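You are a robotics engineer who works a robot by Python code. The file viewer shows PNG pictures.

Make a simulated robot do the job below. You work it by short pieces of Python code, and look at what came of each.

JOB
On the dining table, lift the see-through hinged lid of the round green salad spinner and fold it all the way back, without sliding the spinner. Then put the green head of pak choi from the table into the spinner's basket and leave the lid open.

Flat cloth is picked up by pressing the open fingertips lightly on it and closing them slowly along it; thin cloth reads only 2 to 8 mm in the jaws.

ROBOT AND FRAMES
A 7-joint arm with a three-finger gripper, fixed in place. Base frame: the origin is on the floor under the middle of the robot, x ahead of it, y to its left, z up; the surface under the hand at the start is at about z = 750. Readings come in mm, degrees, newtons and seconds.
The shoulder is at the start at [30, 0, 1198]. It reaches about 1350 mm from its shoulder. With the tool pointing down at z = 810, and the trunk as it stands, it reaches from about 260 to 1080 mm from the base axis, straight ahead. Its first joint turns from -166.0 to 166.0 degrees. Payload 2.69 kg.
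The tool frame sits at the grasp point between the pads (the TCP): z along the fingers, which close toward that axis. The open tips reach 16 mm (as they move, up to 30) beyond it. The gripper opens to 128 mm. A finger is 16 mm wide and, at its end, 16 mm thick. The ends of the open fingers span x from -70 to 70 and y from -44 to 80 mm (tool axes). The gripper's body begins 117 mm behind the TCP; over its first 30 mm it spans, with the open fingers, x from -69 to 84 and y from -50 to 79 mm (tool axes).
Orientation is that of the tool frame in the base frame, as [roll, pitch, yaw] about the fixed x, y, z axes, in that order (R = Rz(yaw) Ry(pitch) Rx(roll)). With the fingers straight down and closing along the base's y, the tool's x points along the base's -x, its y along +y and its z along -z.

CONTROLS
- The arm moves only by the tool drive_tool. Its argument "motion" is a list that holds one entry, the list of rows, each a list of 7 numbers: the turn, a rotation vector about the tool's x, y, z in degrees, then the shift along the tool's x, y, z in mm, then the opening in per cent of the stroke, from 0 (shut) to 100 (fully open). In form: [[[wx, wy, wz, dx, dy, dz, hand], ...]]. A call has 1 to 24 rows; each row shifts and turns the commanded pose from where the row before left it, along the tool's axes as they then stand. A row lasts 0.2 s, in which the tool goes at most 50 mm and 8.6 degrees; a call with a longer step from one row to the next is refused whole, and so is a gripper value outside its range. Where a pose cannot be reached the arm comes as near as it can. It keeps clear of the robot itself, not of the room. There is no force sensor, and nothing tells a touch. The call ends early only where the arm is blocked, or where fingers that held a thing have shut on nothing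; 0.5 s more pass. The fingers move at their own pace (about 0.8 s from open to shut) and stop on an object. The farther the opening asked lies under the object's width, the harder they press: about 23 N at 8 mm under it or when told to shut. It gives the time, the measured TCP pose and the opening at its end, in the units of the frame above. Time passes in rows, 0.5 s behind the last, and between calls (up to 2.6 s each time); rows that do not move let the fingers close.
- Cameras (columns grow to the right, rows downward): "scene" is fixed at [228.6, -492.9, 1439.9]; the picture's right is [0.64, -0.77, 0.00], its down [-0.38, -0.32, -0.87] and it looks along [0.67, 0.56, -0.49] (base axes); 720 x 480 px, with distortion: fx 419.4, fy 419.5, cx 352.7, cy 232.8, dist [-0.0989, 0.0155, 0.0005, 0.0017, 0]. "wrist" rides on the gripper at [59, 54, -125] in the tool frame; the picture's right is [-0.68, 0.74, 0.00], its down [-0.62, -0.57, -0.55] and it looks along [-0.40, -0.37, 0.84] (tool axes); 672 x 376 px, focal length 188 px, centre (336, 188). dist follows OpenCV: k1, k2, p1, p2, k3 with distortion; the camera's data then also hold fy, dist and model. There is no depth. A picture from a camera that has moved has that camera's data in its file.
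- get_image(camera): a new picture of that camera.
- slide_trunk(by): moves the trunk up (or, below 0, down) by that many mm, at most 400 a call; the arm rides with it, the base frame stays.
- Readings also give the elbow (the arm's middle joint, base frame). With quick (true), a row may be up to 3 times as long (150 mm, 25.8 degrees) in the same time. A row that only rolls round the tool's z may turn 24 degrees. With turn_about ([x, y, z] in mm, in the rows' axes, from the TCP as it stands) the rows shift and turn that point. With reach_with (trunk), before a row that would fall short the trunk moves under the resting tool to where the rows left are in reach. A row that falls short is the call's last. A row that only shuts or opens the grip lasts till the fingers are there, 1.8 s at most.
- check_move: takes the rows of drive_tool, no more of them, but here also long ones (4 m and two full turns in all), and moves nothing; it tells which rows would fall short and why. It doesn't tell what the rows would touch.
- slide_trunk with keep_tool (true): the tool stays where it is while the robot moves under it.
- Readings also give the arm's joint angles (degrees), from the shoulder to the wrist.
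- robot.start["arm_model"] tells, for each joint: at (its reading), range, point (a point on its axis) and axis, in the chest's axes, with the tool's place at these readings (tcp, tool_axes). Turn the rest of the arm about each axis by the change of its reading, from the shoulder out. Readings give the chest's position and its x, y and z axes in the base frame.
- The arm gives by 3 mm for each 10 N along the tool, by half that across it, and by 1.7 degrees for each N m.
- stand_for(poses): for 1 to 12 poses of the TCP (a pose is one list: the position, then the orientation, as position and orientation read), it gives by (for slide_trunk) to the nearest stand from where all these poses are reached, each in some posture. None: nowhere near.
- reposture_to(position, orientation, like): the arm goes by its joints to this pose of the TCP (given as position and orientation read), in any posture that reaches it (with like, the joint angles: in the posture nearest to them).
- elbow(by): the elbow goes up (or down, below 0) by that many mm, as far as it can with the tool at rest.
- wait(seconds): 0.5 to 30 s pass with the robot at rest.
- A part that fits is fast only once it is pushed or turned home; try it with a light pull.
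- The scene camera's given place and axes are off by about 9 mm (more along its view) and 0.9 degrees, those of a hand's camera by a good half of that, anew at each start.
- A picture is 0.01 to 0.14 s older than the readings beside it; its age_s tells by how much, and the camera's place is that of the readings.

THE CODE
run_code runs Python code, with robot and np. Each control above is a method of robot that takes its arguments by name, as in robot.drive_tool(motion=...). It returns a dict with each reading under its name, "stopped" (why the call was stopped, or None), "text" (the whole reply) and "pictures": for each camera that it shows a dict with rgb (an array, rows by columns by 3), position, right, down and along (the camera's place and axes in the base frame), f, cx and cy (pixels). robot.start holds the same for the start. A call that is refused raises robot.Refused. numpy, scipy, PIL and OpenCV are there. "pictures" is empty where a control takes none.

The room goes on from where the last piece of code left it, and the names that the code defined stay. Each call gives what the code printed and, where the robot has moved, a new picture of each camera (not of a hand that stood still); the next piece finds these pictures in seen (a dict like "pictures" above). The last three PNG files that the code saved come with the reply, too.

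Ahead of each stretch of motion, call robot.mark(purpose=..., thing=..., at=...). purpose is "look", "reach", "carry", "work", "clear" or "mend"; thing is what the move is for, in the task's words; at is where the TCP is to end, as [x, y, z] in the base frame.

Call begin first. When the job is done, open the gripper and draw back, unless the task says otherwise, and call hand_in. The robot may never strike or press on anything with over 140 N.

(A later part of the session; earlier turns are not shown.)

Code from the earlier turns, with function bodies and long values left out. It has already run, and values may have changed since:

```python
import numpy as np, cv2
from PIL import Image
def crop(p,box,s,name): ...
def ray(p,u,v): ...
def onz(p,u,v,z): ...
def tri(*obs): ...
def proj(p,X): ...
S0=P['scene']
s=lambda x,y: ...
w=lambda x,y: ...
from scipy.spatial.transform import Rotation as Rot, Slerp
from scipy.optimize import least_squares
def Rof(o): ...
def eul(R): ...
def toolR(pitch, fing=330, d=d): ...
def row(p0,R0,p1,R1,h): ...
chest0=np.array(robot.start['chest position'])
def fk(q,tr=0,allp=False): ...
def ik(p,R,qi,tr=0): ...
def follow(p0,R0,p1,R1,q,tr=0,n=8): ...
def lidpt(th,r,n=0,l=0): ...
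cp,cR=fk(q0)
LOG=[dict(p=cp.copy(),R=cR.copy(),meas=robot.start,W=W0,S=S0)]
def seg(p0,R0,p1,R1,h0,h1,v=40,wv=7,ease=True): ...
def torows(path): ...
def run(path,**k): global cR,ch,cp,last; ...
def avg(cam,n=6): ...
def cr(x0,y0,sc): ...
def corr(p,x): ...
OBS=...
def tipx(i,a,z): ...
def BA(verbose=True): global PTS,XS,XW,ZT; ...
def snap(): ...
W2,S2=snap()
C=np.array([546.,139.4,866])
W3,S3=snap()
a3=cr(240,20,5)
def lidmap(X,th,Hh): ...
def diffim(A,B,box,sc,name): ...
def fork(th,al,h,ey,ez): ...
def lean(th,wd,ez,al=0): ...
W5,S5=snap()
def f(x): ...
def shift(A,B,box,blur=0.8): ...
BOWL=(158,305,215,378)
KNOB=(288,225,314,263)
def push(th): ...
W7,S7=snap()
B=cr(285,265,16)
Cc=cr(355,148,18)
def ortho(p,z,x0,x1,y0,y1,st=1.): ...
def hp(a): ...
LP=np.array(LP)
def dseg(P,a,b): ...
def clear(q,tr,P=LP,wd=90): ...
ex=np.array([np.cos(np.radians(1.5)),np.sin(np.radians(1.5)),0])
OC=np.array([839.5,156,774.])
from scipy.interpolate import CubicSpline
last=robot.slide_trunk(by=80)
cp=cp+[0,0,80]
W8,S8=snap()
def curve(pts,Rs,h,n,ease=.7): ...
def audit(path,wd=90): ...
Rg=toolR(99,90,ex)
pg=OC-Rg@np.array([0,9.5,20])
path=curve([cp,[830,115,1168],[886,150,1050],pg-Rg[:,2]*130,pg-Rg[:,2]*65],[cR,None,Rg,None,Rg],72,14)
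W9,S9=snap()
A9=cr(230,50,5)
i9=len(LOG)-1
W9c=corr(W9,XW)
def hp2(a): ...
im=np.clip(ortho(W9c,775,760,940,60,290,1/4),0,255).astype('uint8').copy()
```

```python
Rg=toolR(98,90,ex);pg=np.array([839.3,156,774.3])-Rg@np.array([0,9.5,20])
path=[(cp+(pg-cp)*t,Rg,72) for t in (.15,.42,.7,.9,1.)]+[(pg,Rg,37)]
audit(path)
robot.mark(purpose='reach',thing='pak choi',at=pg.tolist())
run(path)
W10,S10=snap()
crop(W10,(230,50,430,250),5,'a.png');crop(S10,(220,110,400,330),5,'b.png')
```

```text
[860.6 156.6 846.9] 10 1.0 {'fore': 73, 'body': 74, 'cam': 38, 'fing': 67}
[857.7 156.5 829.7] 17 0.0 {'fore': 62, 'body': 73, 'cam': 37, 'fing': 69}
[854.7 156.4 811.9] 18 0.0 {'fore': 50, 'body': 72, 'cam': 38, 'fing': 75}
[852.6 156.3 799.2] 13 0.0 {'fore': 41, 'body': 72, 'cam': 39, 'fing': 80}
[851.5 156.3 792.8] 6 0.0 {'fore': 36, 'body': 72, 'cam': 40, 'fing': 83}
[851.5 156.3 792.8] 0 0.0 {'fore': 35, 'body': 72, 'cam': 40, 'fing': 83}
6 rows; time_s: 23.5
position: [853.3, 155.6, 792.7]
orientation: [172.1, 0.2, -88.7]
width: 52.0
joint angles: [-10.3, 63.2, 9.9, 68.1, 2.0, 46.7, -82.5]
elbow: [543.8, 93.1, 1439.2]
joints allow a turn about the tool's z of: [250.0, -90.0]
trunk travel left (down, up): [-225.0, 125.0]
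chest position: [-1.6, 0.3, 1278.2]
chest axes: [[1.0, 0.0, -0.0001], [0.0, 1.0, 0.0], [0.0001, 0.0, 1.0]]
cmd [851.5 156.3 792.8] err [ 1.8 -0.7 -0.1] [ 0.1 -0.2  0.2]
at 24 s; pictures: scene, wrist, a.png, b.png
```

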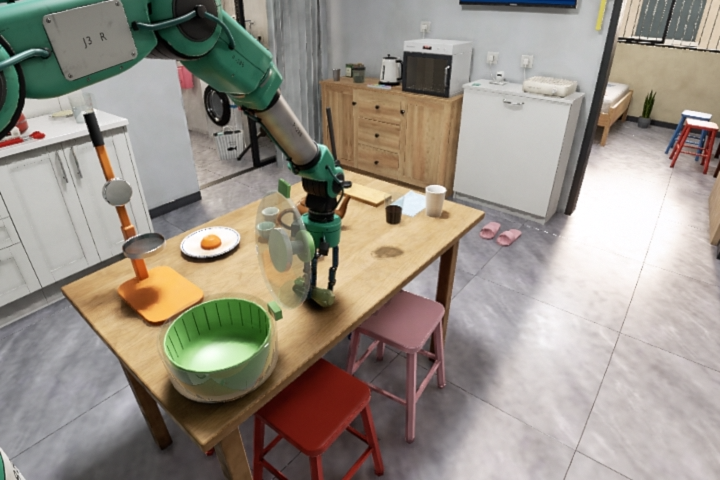

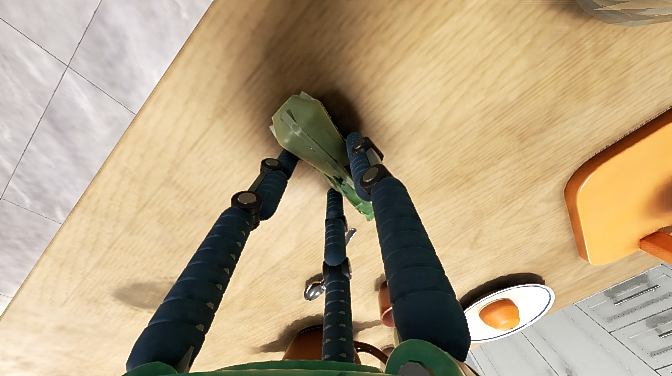

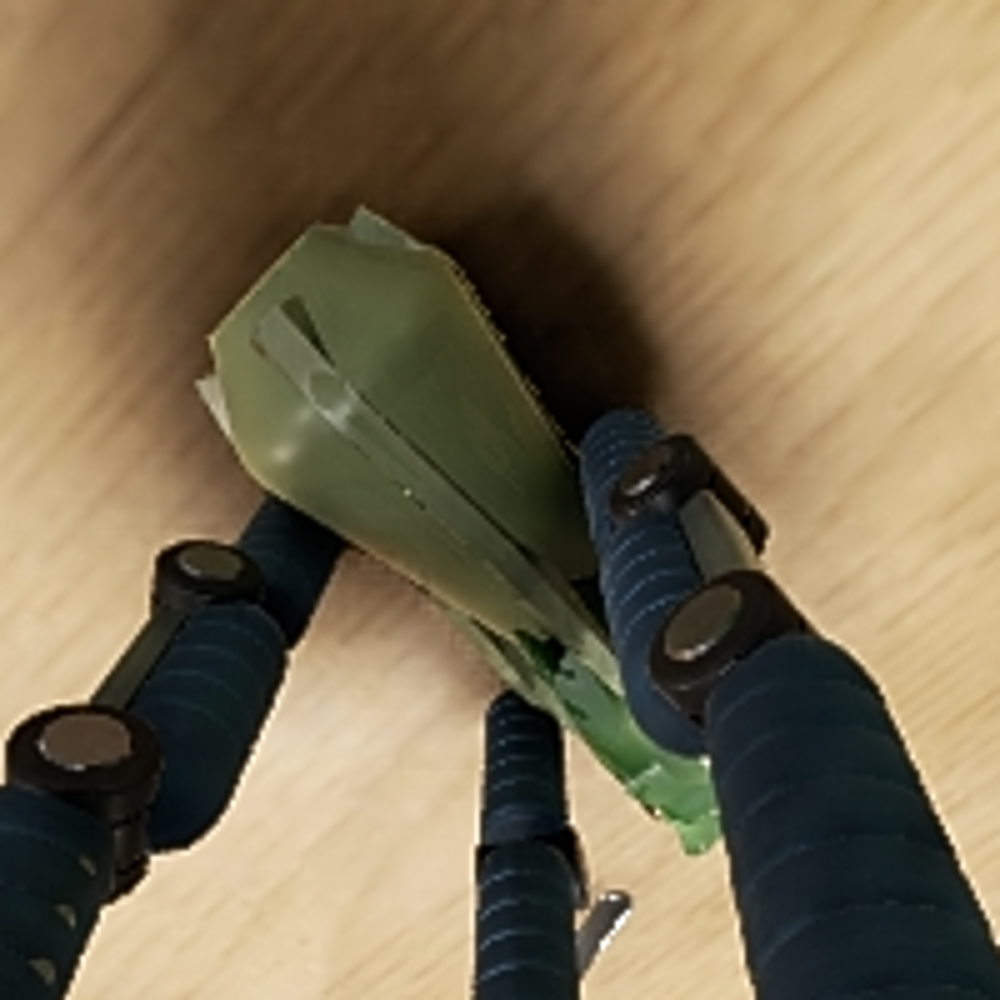

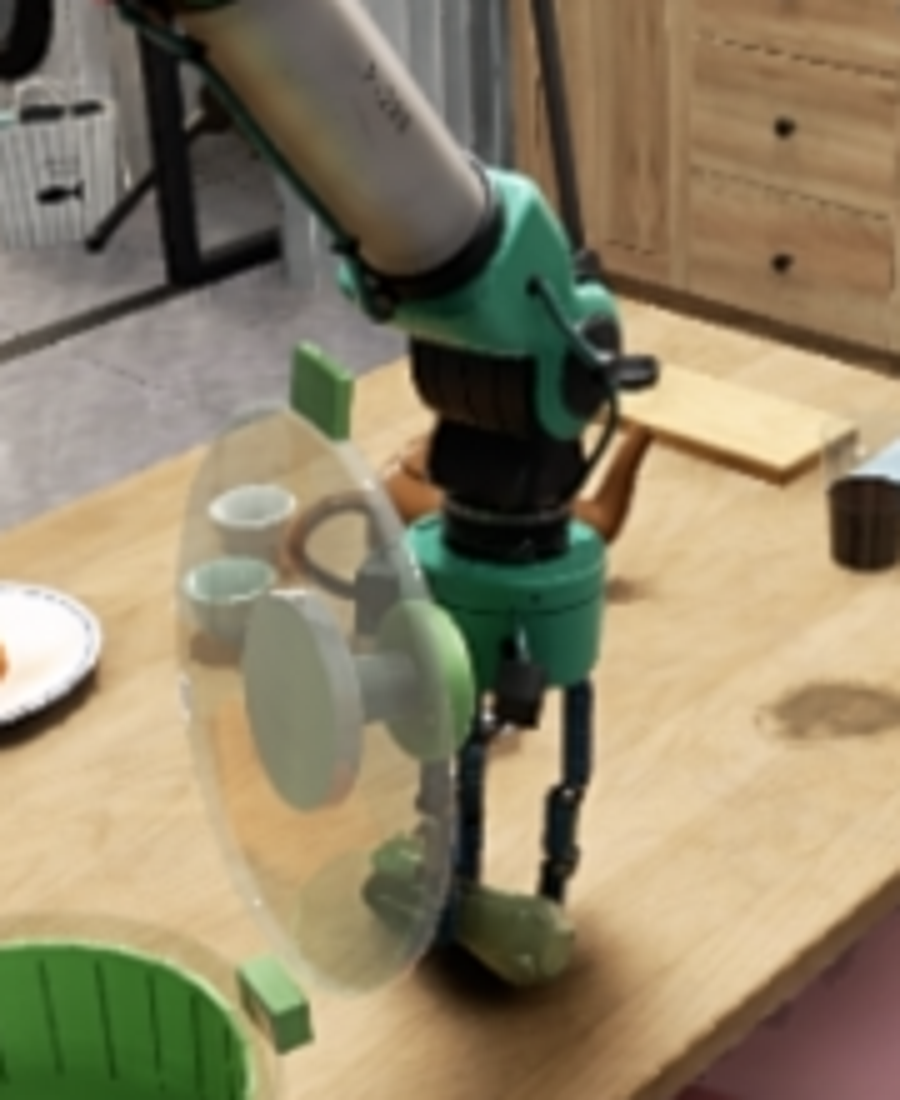

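```python
W2c=corr(W2,XW);W3c=corr(W3,XW);W5c=corr(W5,XW);W8c=corr(W8,XW);Sc=corr(S8,XS)
aa=np.linspace(0,2*np.pi,1500)
def circ(c,r,z): return np.stack([c[0]+r*np.cos(aa),c[1]+r*np.sin(aa),np.full_like(aa,z)],1)
def fitc(obs,x0):
    f=lambda x:np.array([np.linalg.norm(proj(c,circ(C,*x))-uv,axis=1).min() for c,uv in obs])
    r=least_squares(f,x0,diff_step=1e-3);return r.x,r.fun
g=cr(240,10,6)
print('basket bottom',fitc([(W2c,g(*q)) for q in [(470,143),(560,152),(655,195),(765,295),(885,440),(940,560),(950,680)]],[95,770]))
print('bowl bottom',fitc([(W2c,g(*q)) for q in [(480,70),(600,82),(700,130),(800,215),(920,370),(1005,540),(1013,660)]],[115,755]))
print('slot ends',fitc([(W3c,a3(*q)) for q in [(474,50),(470,133),(484,210),(509,275),(544,331),(587,378),(637,410),(690,430),(749,435),(813,425),(877,400)]],[98,790]))
print('rim',fitc([(W3c,a3(*q)) for q in [(352,150),(372,300),(470,465),(600,545),(720,564),(850,522),(960,428)]],[105,860]))
Rp=toolR(96,90,ex);PC=np.array([543,134.,0])
pp=PC+[0,0,825]-Rp@np.array([0,9.5,20])
way=[cp,[858,178,860],[838,272,922],[765,335,942],[665,295,948],[585,190,942],[559,141,895],pp]
path=curve(way,[cR]+[None]*6+[Rp],34,22)
audit(path,wd=52)
for p,R,h in path:
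    a_,b_=p+R@[58,9.5,20],p+R@[-68,9.5,20]
    print(round(dseg(LP,a_,b_)-22),round(dseg(np.r_[circ(C,120,865),circ(C,103,862)],a_,b_)-22),round(dseg(circ([578,501],55,912),a_,b_)-22),end=' | ')
print(robot.check_move(motion=[torows(path)])['text'])
print(onz(Sc,279,246,795),onz(Sc,280,217,830))
```

```text
basket bottom (array([ 92.6, 769.2]), array([1.5, 1.4, 0.5, 0.5, 1.4, 0. , 2.5]))
bowl bottom (array([101.1, 759.5]), array([1. , 1.7, 0.2, 1. , 0.6, 0.4, 1.4]))
slot ends (array([ 98.2, 785.4]), array([0.7, 0.7, 0.3, 0.1, 0.1, 0.2, 0.1, 0. , 0.4, 0.8, 0.8]))
rim (array([100.2, 865.9]), array([1.2, 0.7, 0.4, 0.6, 0.6, 1.4, 0.1]))
[852.8 158.7 804.5] 12 0.0 {'fore': 47, 'body': 73, 'cam': 38, 'fing': 92}
[854.7 162.4 821.2] 17 0.1 {'fore': 57, 'body': 74, 'cam': 35, 'fing': 88}
[856.7 168.8 841.4] 21 0.1 {'fore': 70, 'body': 76, 'cam': 34, 'fing': 87}
[858.1 180.1 863.2] 25 0.1 {'fore': 86, 'body': 81, 'cam': 35, 'fing': 93}
[857.9 199.3 883.8] 28 0.1 {'fore': 105, 'body': 83, 'cam': 46, 'fing': 87}
[854.1 226.1 901.9] 33 0.1 {'fore': 127, 'body': 79, 'cam': 57, 'fing': 82}
[844.4 258.2 916.8] 37 0.1 {'fore': 145, 'body': 80, 'cam': 42, 'fing': 83}
[826.  291.5 928.4] 40 0.1 {'fore': 159, 'body': 84, 'cam': 36, 'fing': 92}
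[798.6 319.8 936.8] 40 0.1 {'fore': 169, 'body': 89, 'cam': 44, 'fing': 104}
[764.4 335.1 942.1] 38 0.1 {'fore': 170, 'body': 89, 'cam': 54, 'fing': 99}
[726.6 331.6 944.7] 38 0.1 {'fore': 161, 'body': 79, 'cam': 62, 'fing': 81}
[689.1 313.2 946.4] 42 0.1 {'fore': 148, 'body': 64, 'cam': 74, 'fing': 60}
[656.  286.9 948.9] 42 0.1 {'fore': 136, 'body': 56, 'cam': 93, 'fing': 51}
[629.3 258.  951.9] 39 0.1 {'fore': 128, 'body': 56, 'cam': 110, 'fing': 60}
[607.9 228.4 951.8] 37 0.1 {'fore': 120, 'body': 63, 'cam': 123, 'fing': 71}
[590.4 199.6 945.8] 34 0.1 {'fore': 108, 'body': 70, 'cam': 130, 'fing': 78}
[575.9 173.1 932.6] 33 0.1 {'fore': 97, 'body': 74, 'cam': 134, 'fing': 82}
[565.  152.4 913.9] 30 0.1 {'fore': 90, 'body': 75, 'cam': 135, 'fing': 82}
[558.6 140.2 893. ] 25 0.1 {'fore': 86, 'body': 76, 'cam': 134, 'fing': 82}
[555.9 135.7 872.8] 21 0.1 {'fore': 84, 'body': 72, 'cam': 132, 'fing': 81}
[554.9 134.6 855.9] 17 0.1 {'fore': 81, 'body': 70, 'cam': 129, 'fing': 80}
[554.5 134.3 843.9] 12 0.0 {'fore': 80, 'body': 68, 'cam': 127, 'fing': 78}
154 170 325 | 146 166 318 | 137 162 309 | 128 160 298 | 118 159 281 | 111 158 259 | 98 155 231 | 82 149 197 | 70 138 159 | 61 120 122 | 50 92 93 | 43 62 79 | 50 45 85 | 66 46 104 | 77 46 130 | 84 40 157 | 88 30 184 | 89 18 206 | 91 15 221 | 96 18 230 | 102 25 235 | 107 32 239 | every row is in reach
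[914.4 372.2 795. ] [999.7 458.4 830. ]
at 24 s; pictures: scene, wrist
```

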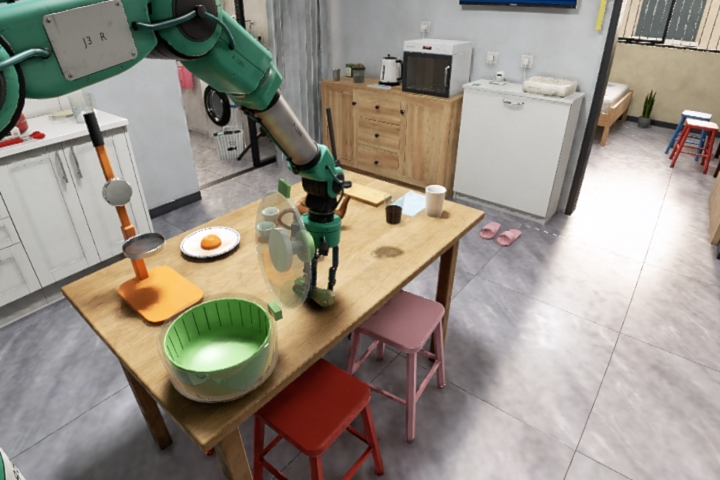

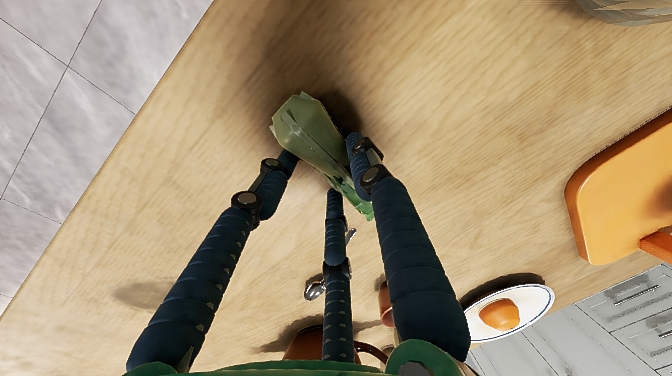

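```python
way=[cp,[860,178,860],[841,273,922],[766,337,945],[664,296,954],[583,186,948],[558,139,897],pp]
path=curve(way,[cR]+[None]*6+[Rp],34,23)
robot.mark(purpose='carry',thing='pak choi',at=(pp-[0,0,31]).tolist())
run(path)
W11,S11=snap()
crop(W11,(170,0,490,290),3,'a.png');crop(S11,(130,160,330,410),4,'b.png')
```

```text
23 rows; time_s: 28.6
position: [555.5, 133.4, 844.1]
orientation: [173.6, -0.1, -88.7]
width: 50.8
joint angles: [-13.6, 32.5, 28.0, 106.0, 3.7, 19.8, -81.3]
elbow: [426.1, 96.0, 1606.8]
joints allow a turn about the tool's z of: [250.0, -90.0]
trunk travel left (down, up): [-225.0, 125.0]
chest position: [-1.7, 0.1, 1278.2]
chest axes: [[1.0, 0.0, 0.0], [0.0, 1.0, 0.0001], [0.0, -0.0001, 1.0]]
cmd [554.5 134.3 843.9] err [ 1.  -0.9  0.2] [-0.4  0.1  0.2]
at 29 s; pictures: scene, wrist, a.png, b.png
```

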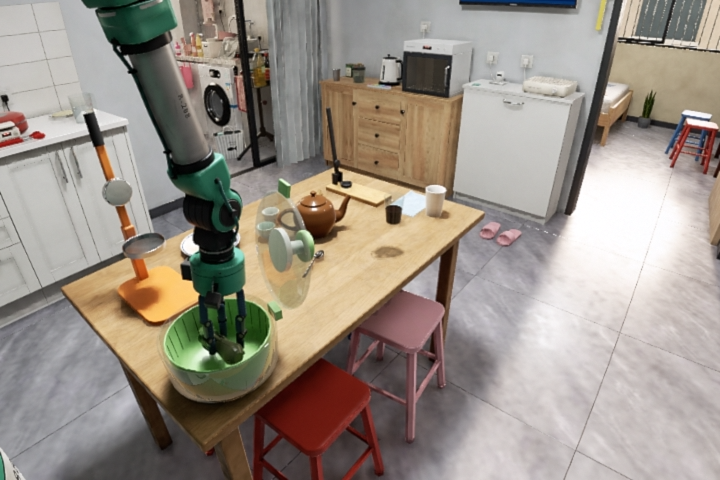

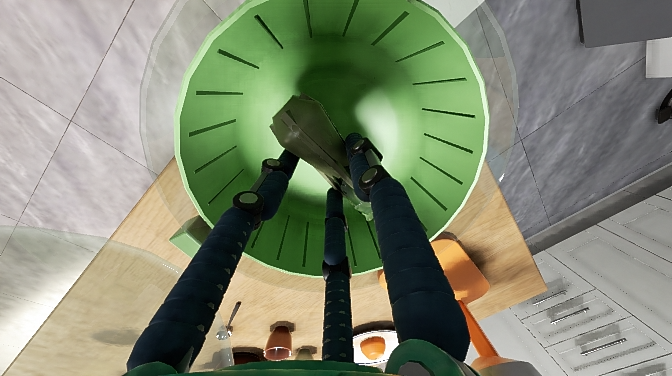

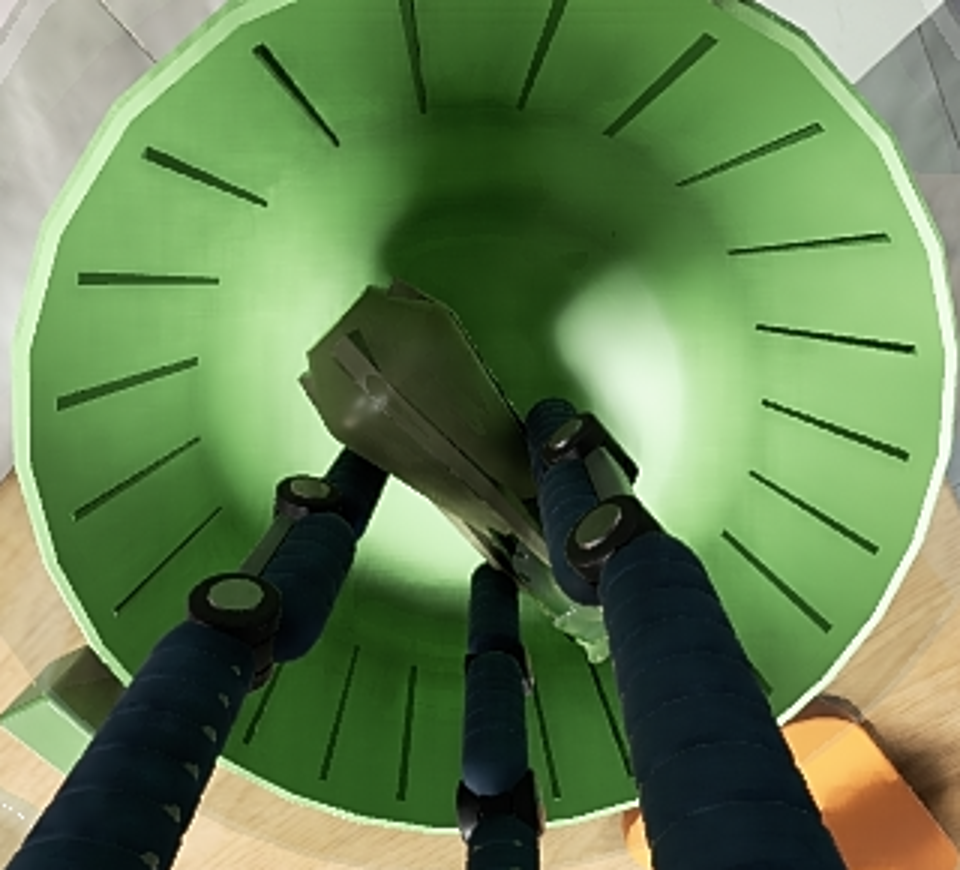

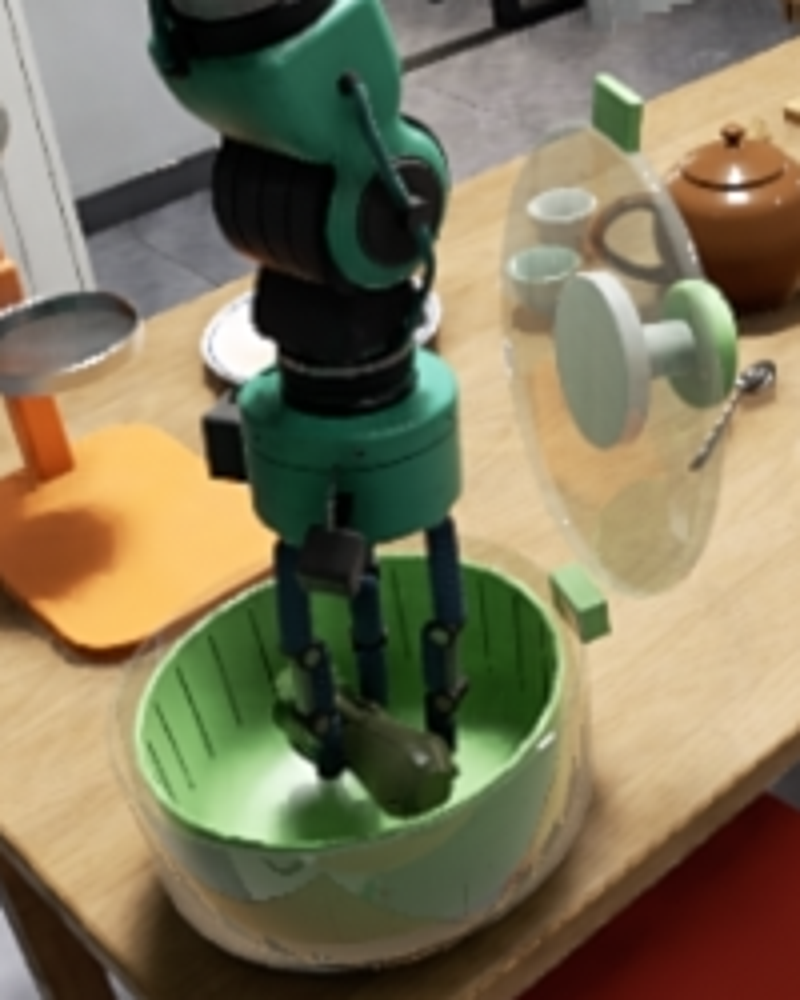

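```python
pe=cp-[0,0,34]
robot.mark(purpose='carry',thing='pak choi',at=pe.tolist())
run([(cp+(pe-cp)*t,cR,34) for t in (.3,.65,.88,1.)])
pu=np.array([500,150,1060.])
robot.mark(purpose='clear',thing='pak choi',at=pu.tolist())
path=[(cp,cR,66)]+curve([cp,cp+[0,0,95],pu],[cR,None,toolR(90,90,ex)],66,9)
run(path)
W12,S12=snap()
print(shift(S8,S12,(158,305,190,345)),shift(S8,S12,(268,298,290,324)),shift(S8,S12,(272,174,296,202)))
crop(W12,(220,60,450,290),4,'a.png');crop(S12,(130,160,350,410),4,'b.png');diffim(S12,S0,(40,80,500,470),2,'c.png')
```

```text
4 rows; time_s: 29.7
position: [557.1, 134.1, 810.8]
orientation: [173.8, 0.2, -88.6]
width: 50.8
joint angles: [-13.4, 35.4, 29.4, 104.0, 5.0, 17.1, -82.8]
elbow: [447.9, 100.0, 1579.0]
joints allow a turn about the tool's z of: [250.0, -90.0]
trunk travel left (down, up): [-225.0, 125.0]
chest position: [-1.4, 0.4, 1278.2]
chest axes: [[1.0, 0.0, -0.0003], [0.0, 1.0, -0.0001], [0.0003, 0.0001, 1.0]]
cmd [554.5 134.3 809.9] err [ 2.6 -0.2  0.9] [-0.2 -0.2  0.1]
10 rows; time_s: 32.8
position: [501.7, 150.1, 1061.4]
orientation: [180.0, -0.1, -88.6]
width: 84.7
joint angles: [-17.7, 7.1, 23.1, 121.2, -0.2, 28.6, -73.7]
elbow: [232.9, 64.2, 1766.5]
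joints allow a turn about the tool's z of: [240.0, -90.0]
trunk travel left (down, up): [-225.0, 125.0]
chest position: [-1.3, 0.3, 1278.2]
chest axes: [[1.0, 0.0, -0.0004], [0.0, 1.0, -0.0001], [0.0004, 0.0001, 1.0]]
cmd [ 500.  150. 1060.] err [1.7 0.1 1.4] [-0.   0.1  0.1]
[0.03, -0.08, 1.0] [0.06, -0.0, 1.0] [0.24, 0.33, 0.97]
at 33 s; pictures: scene, wrist, a.png, b.png, c.png
```

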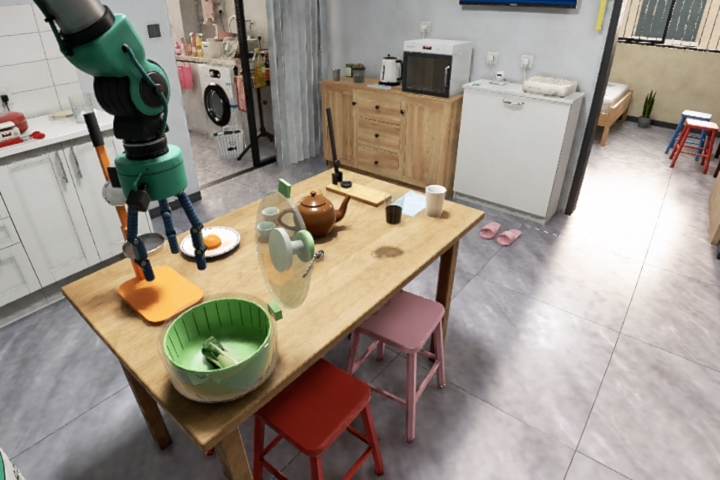

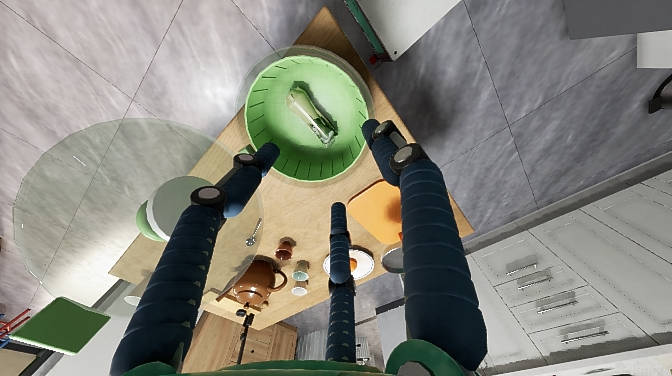

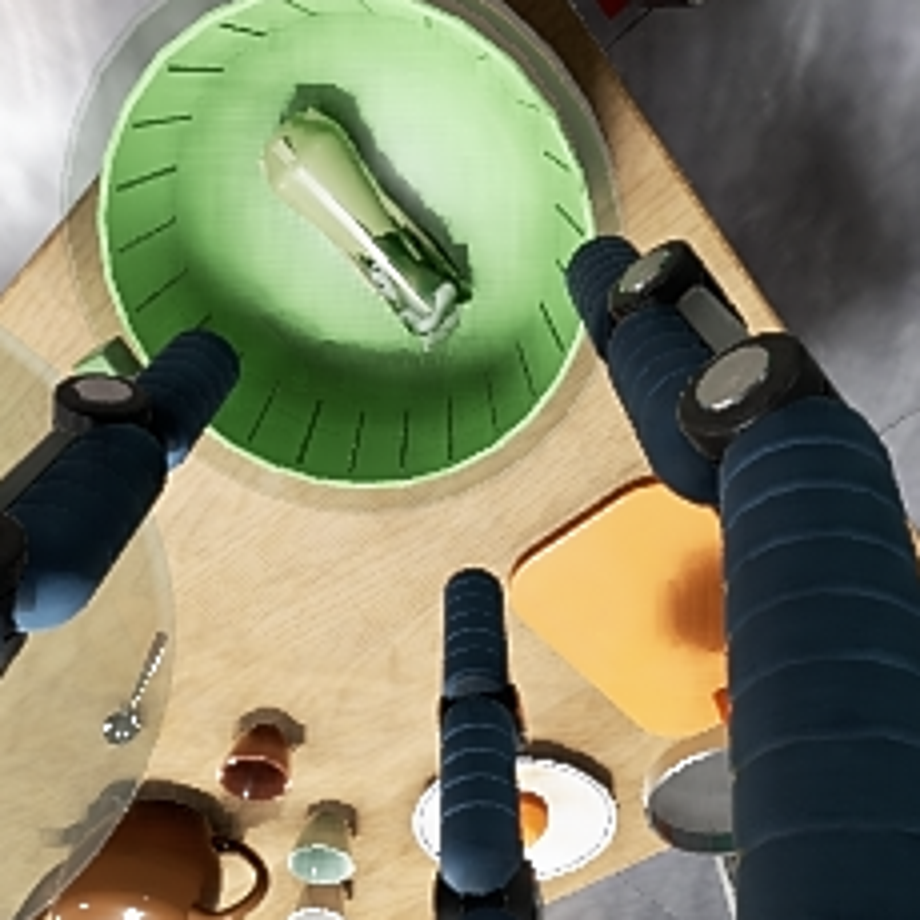

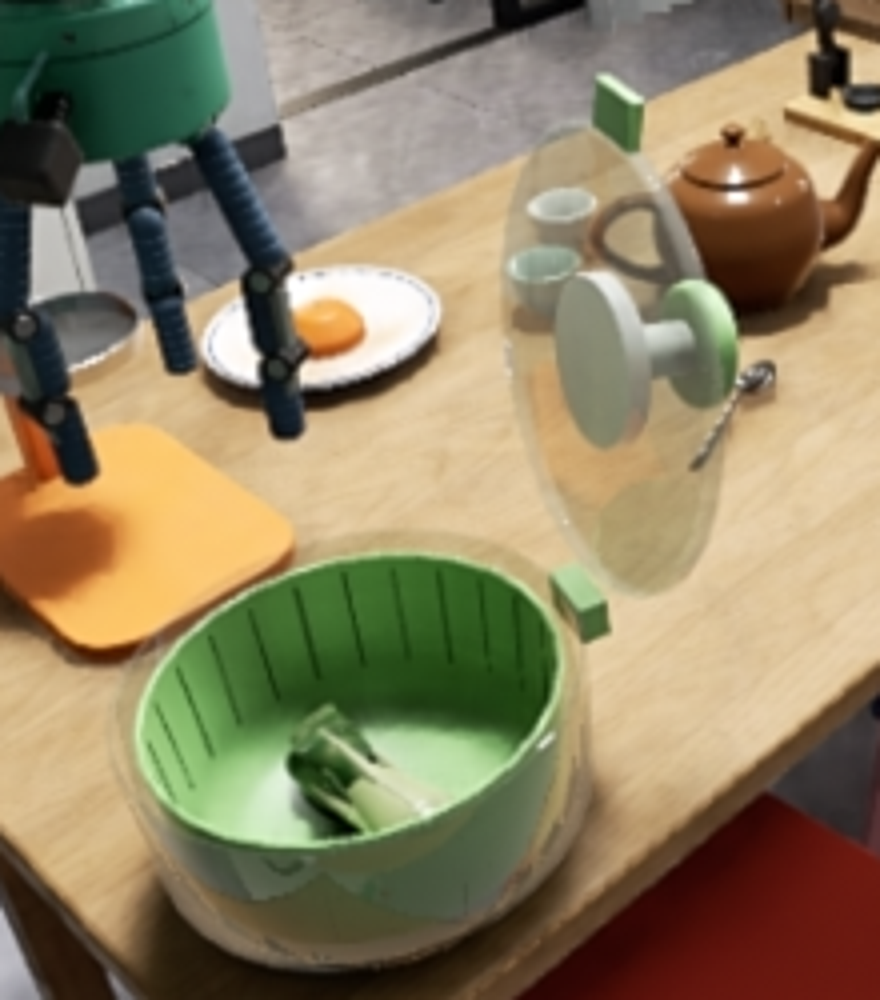

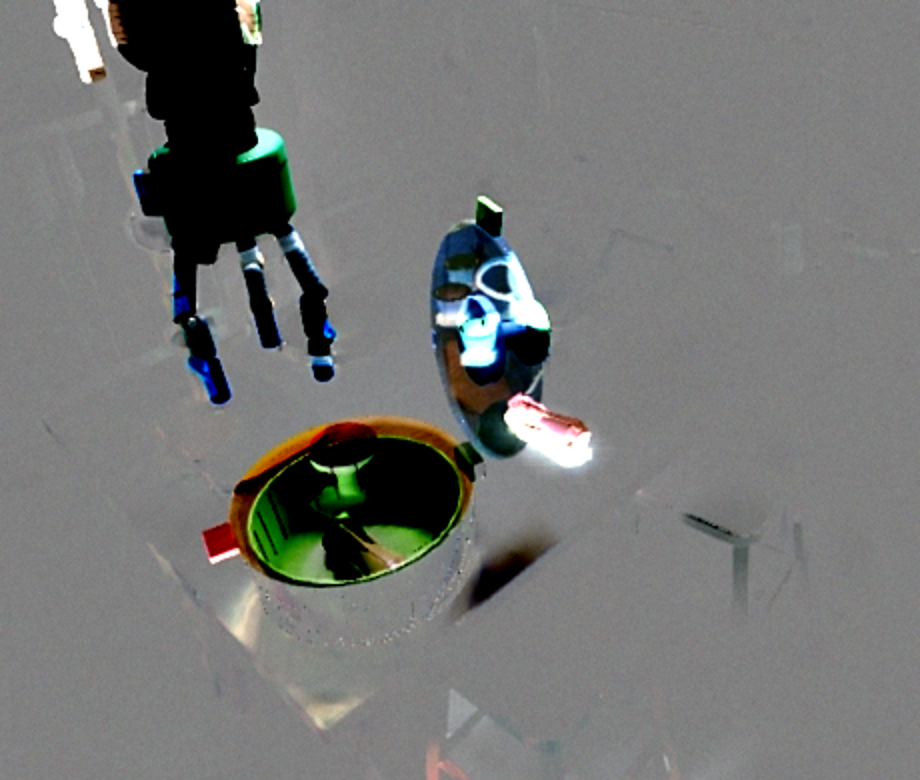

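Request:
hand_in()

```text
Handed in.
```

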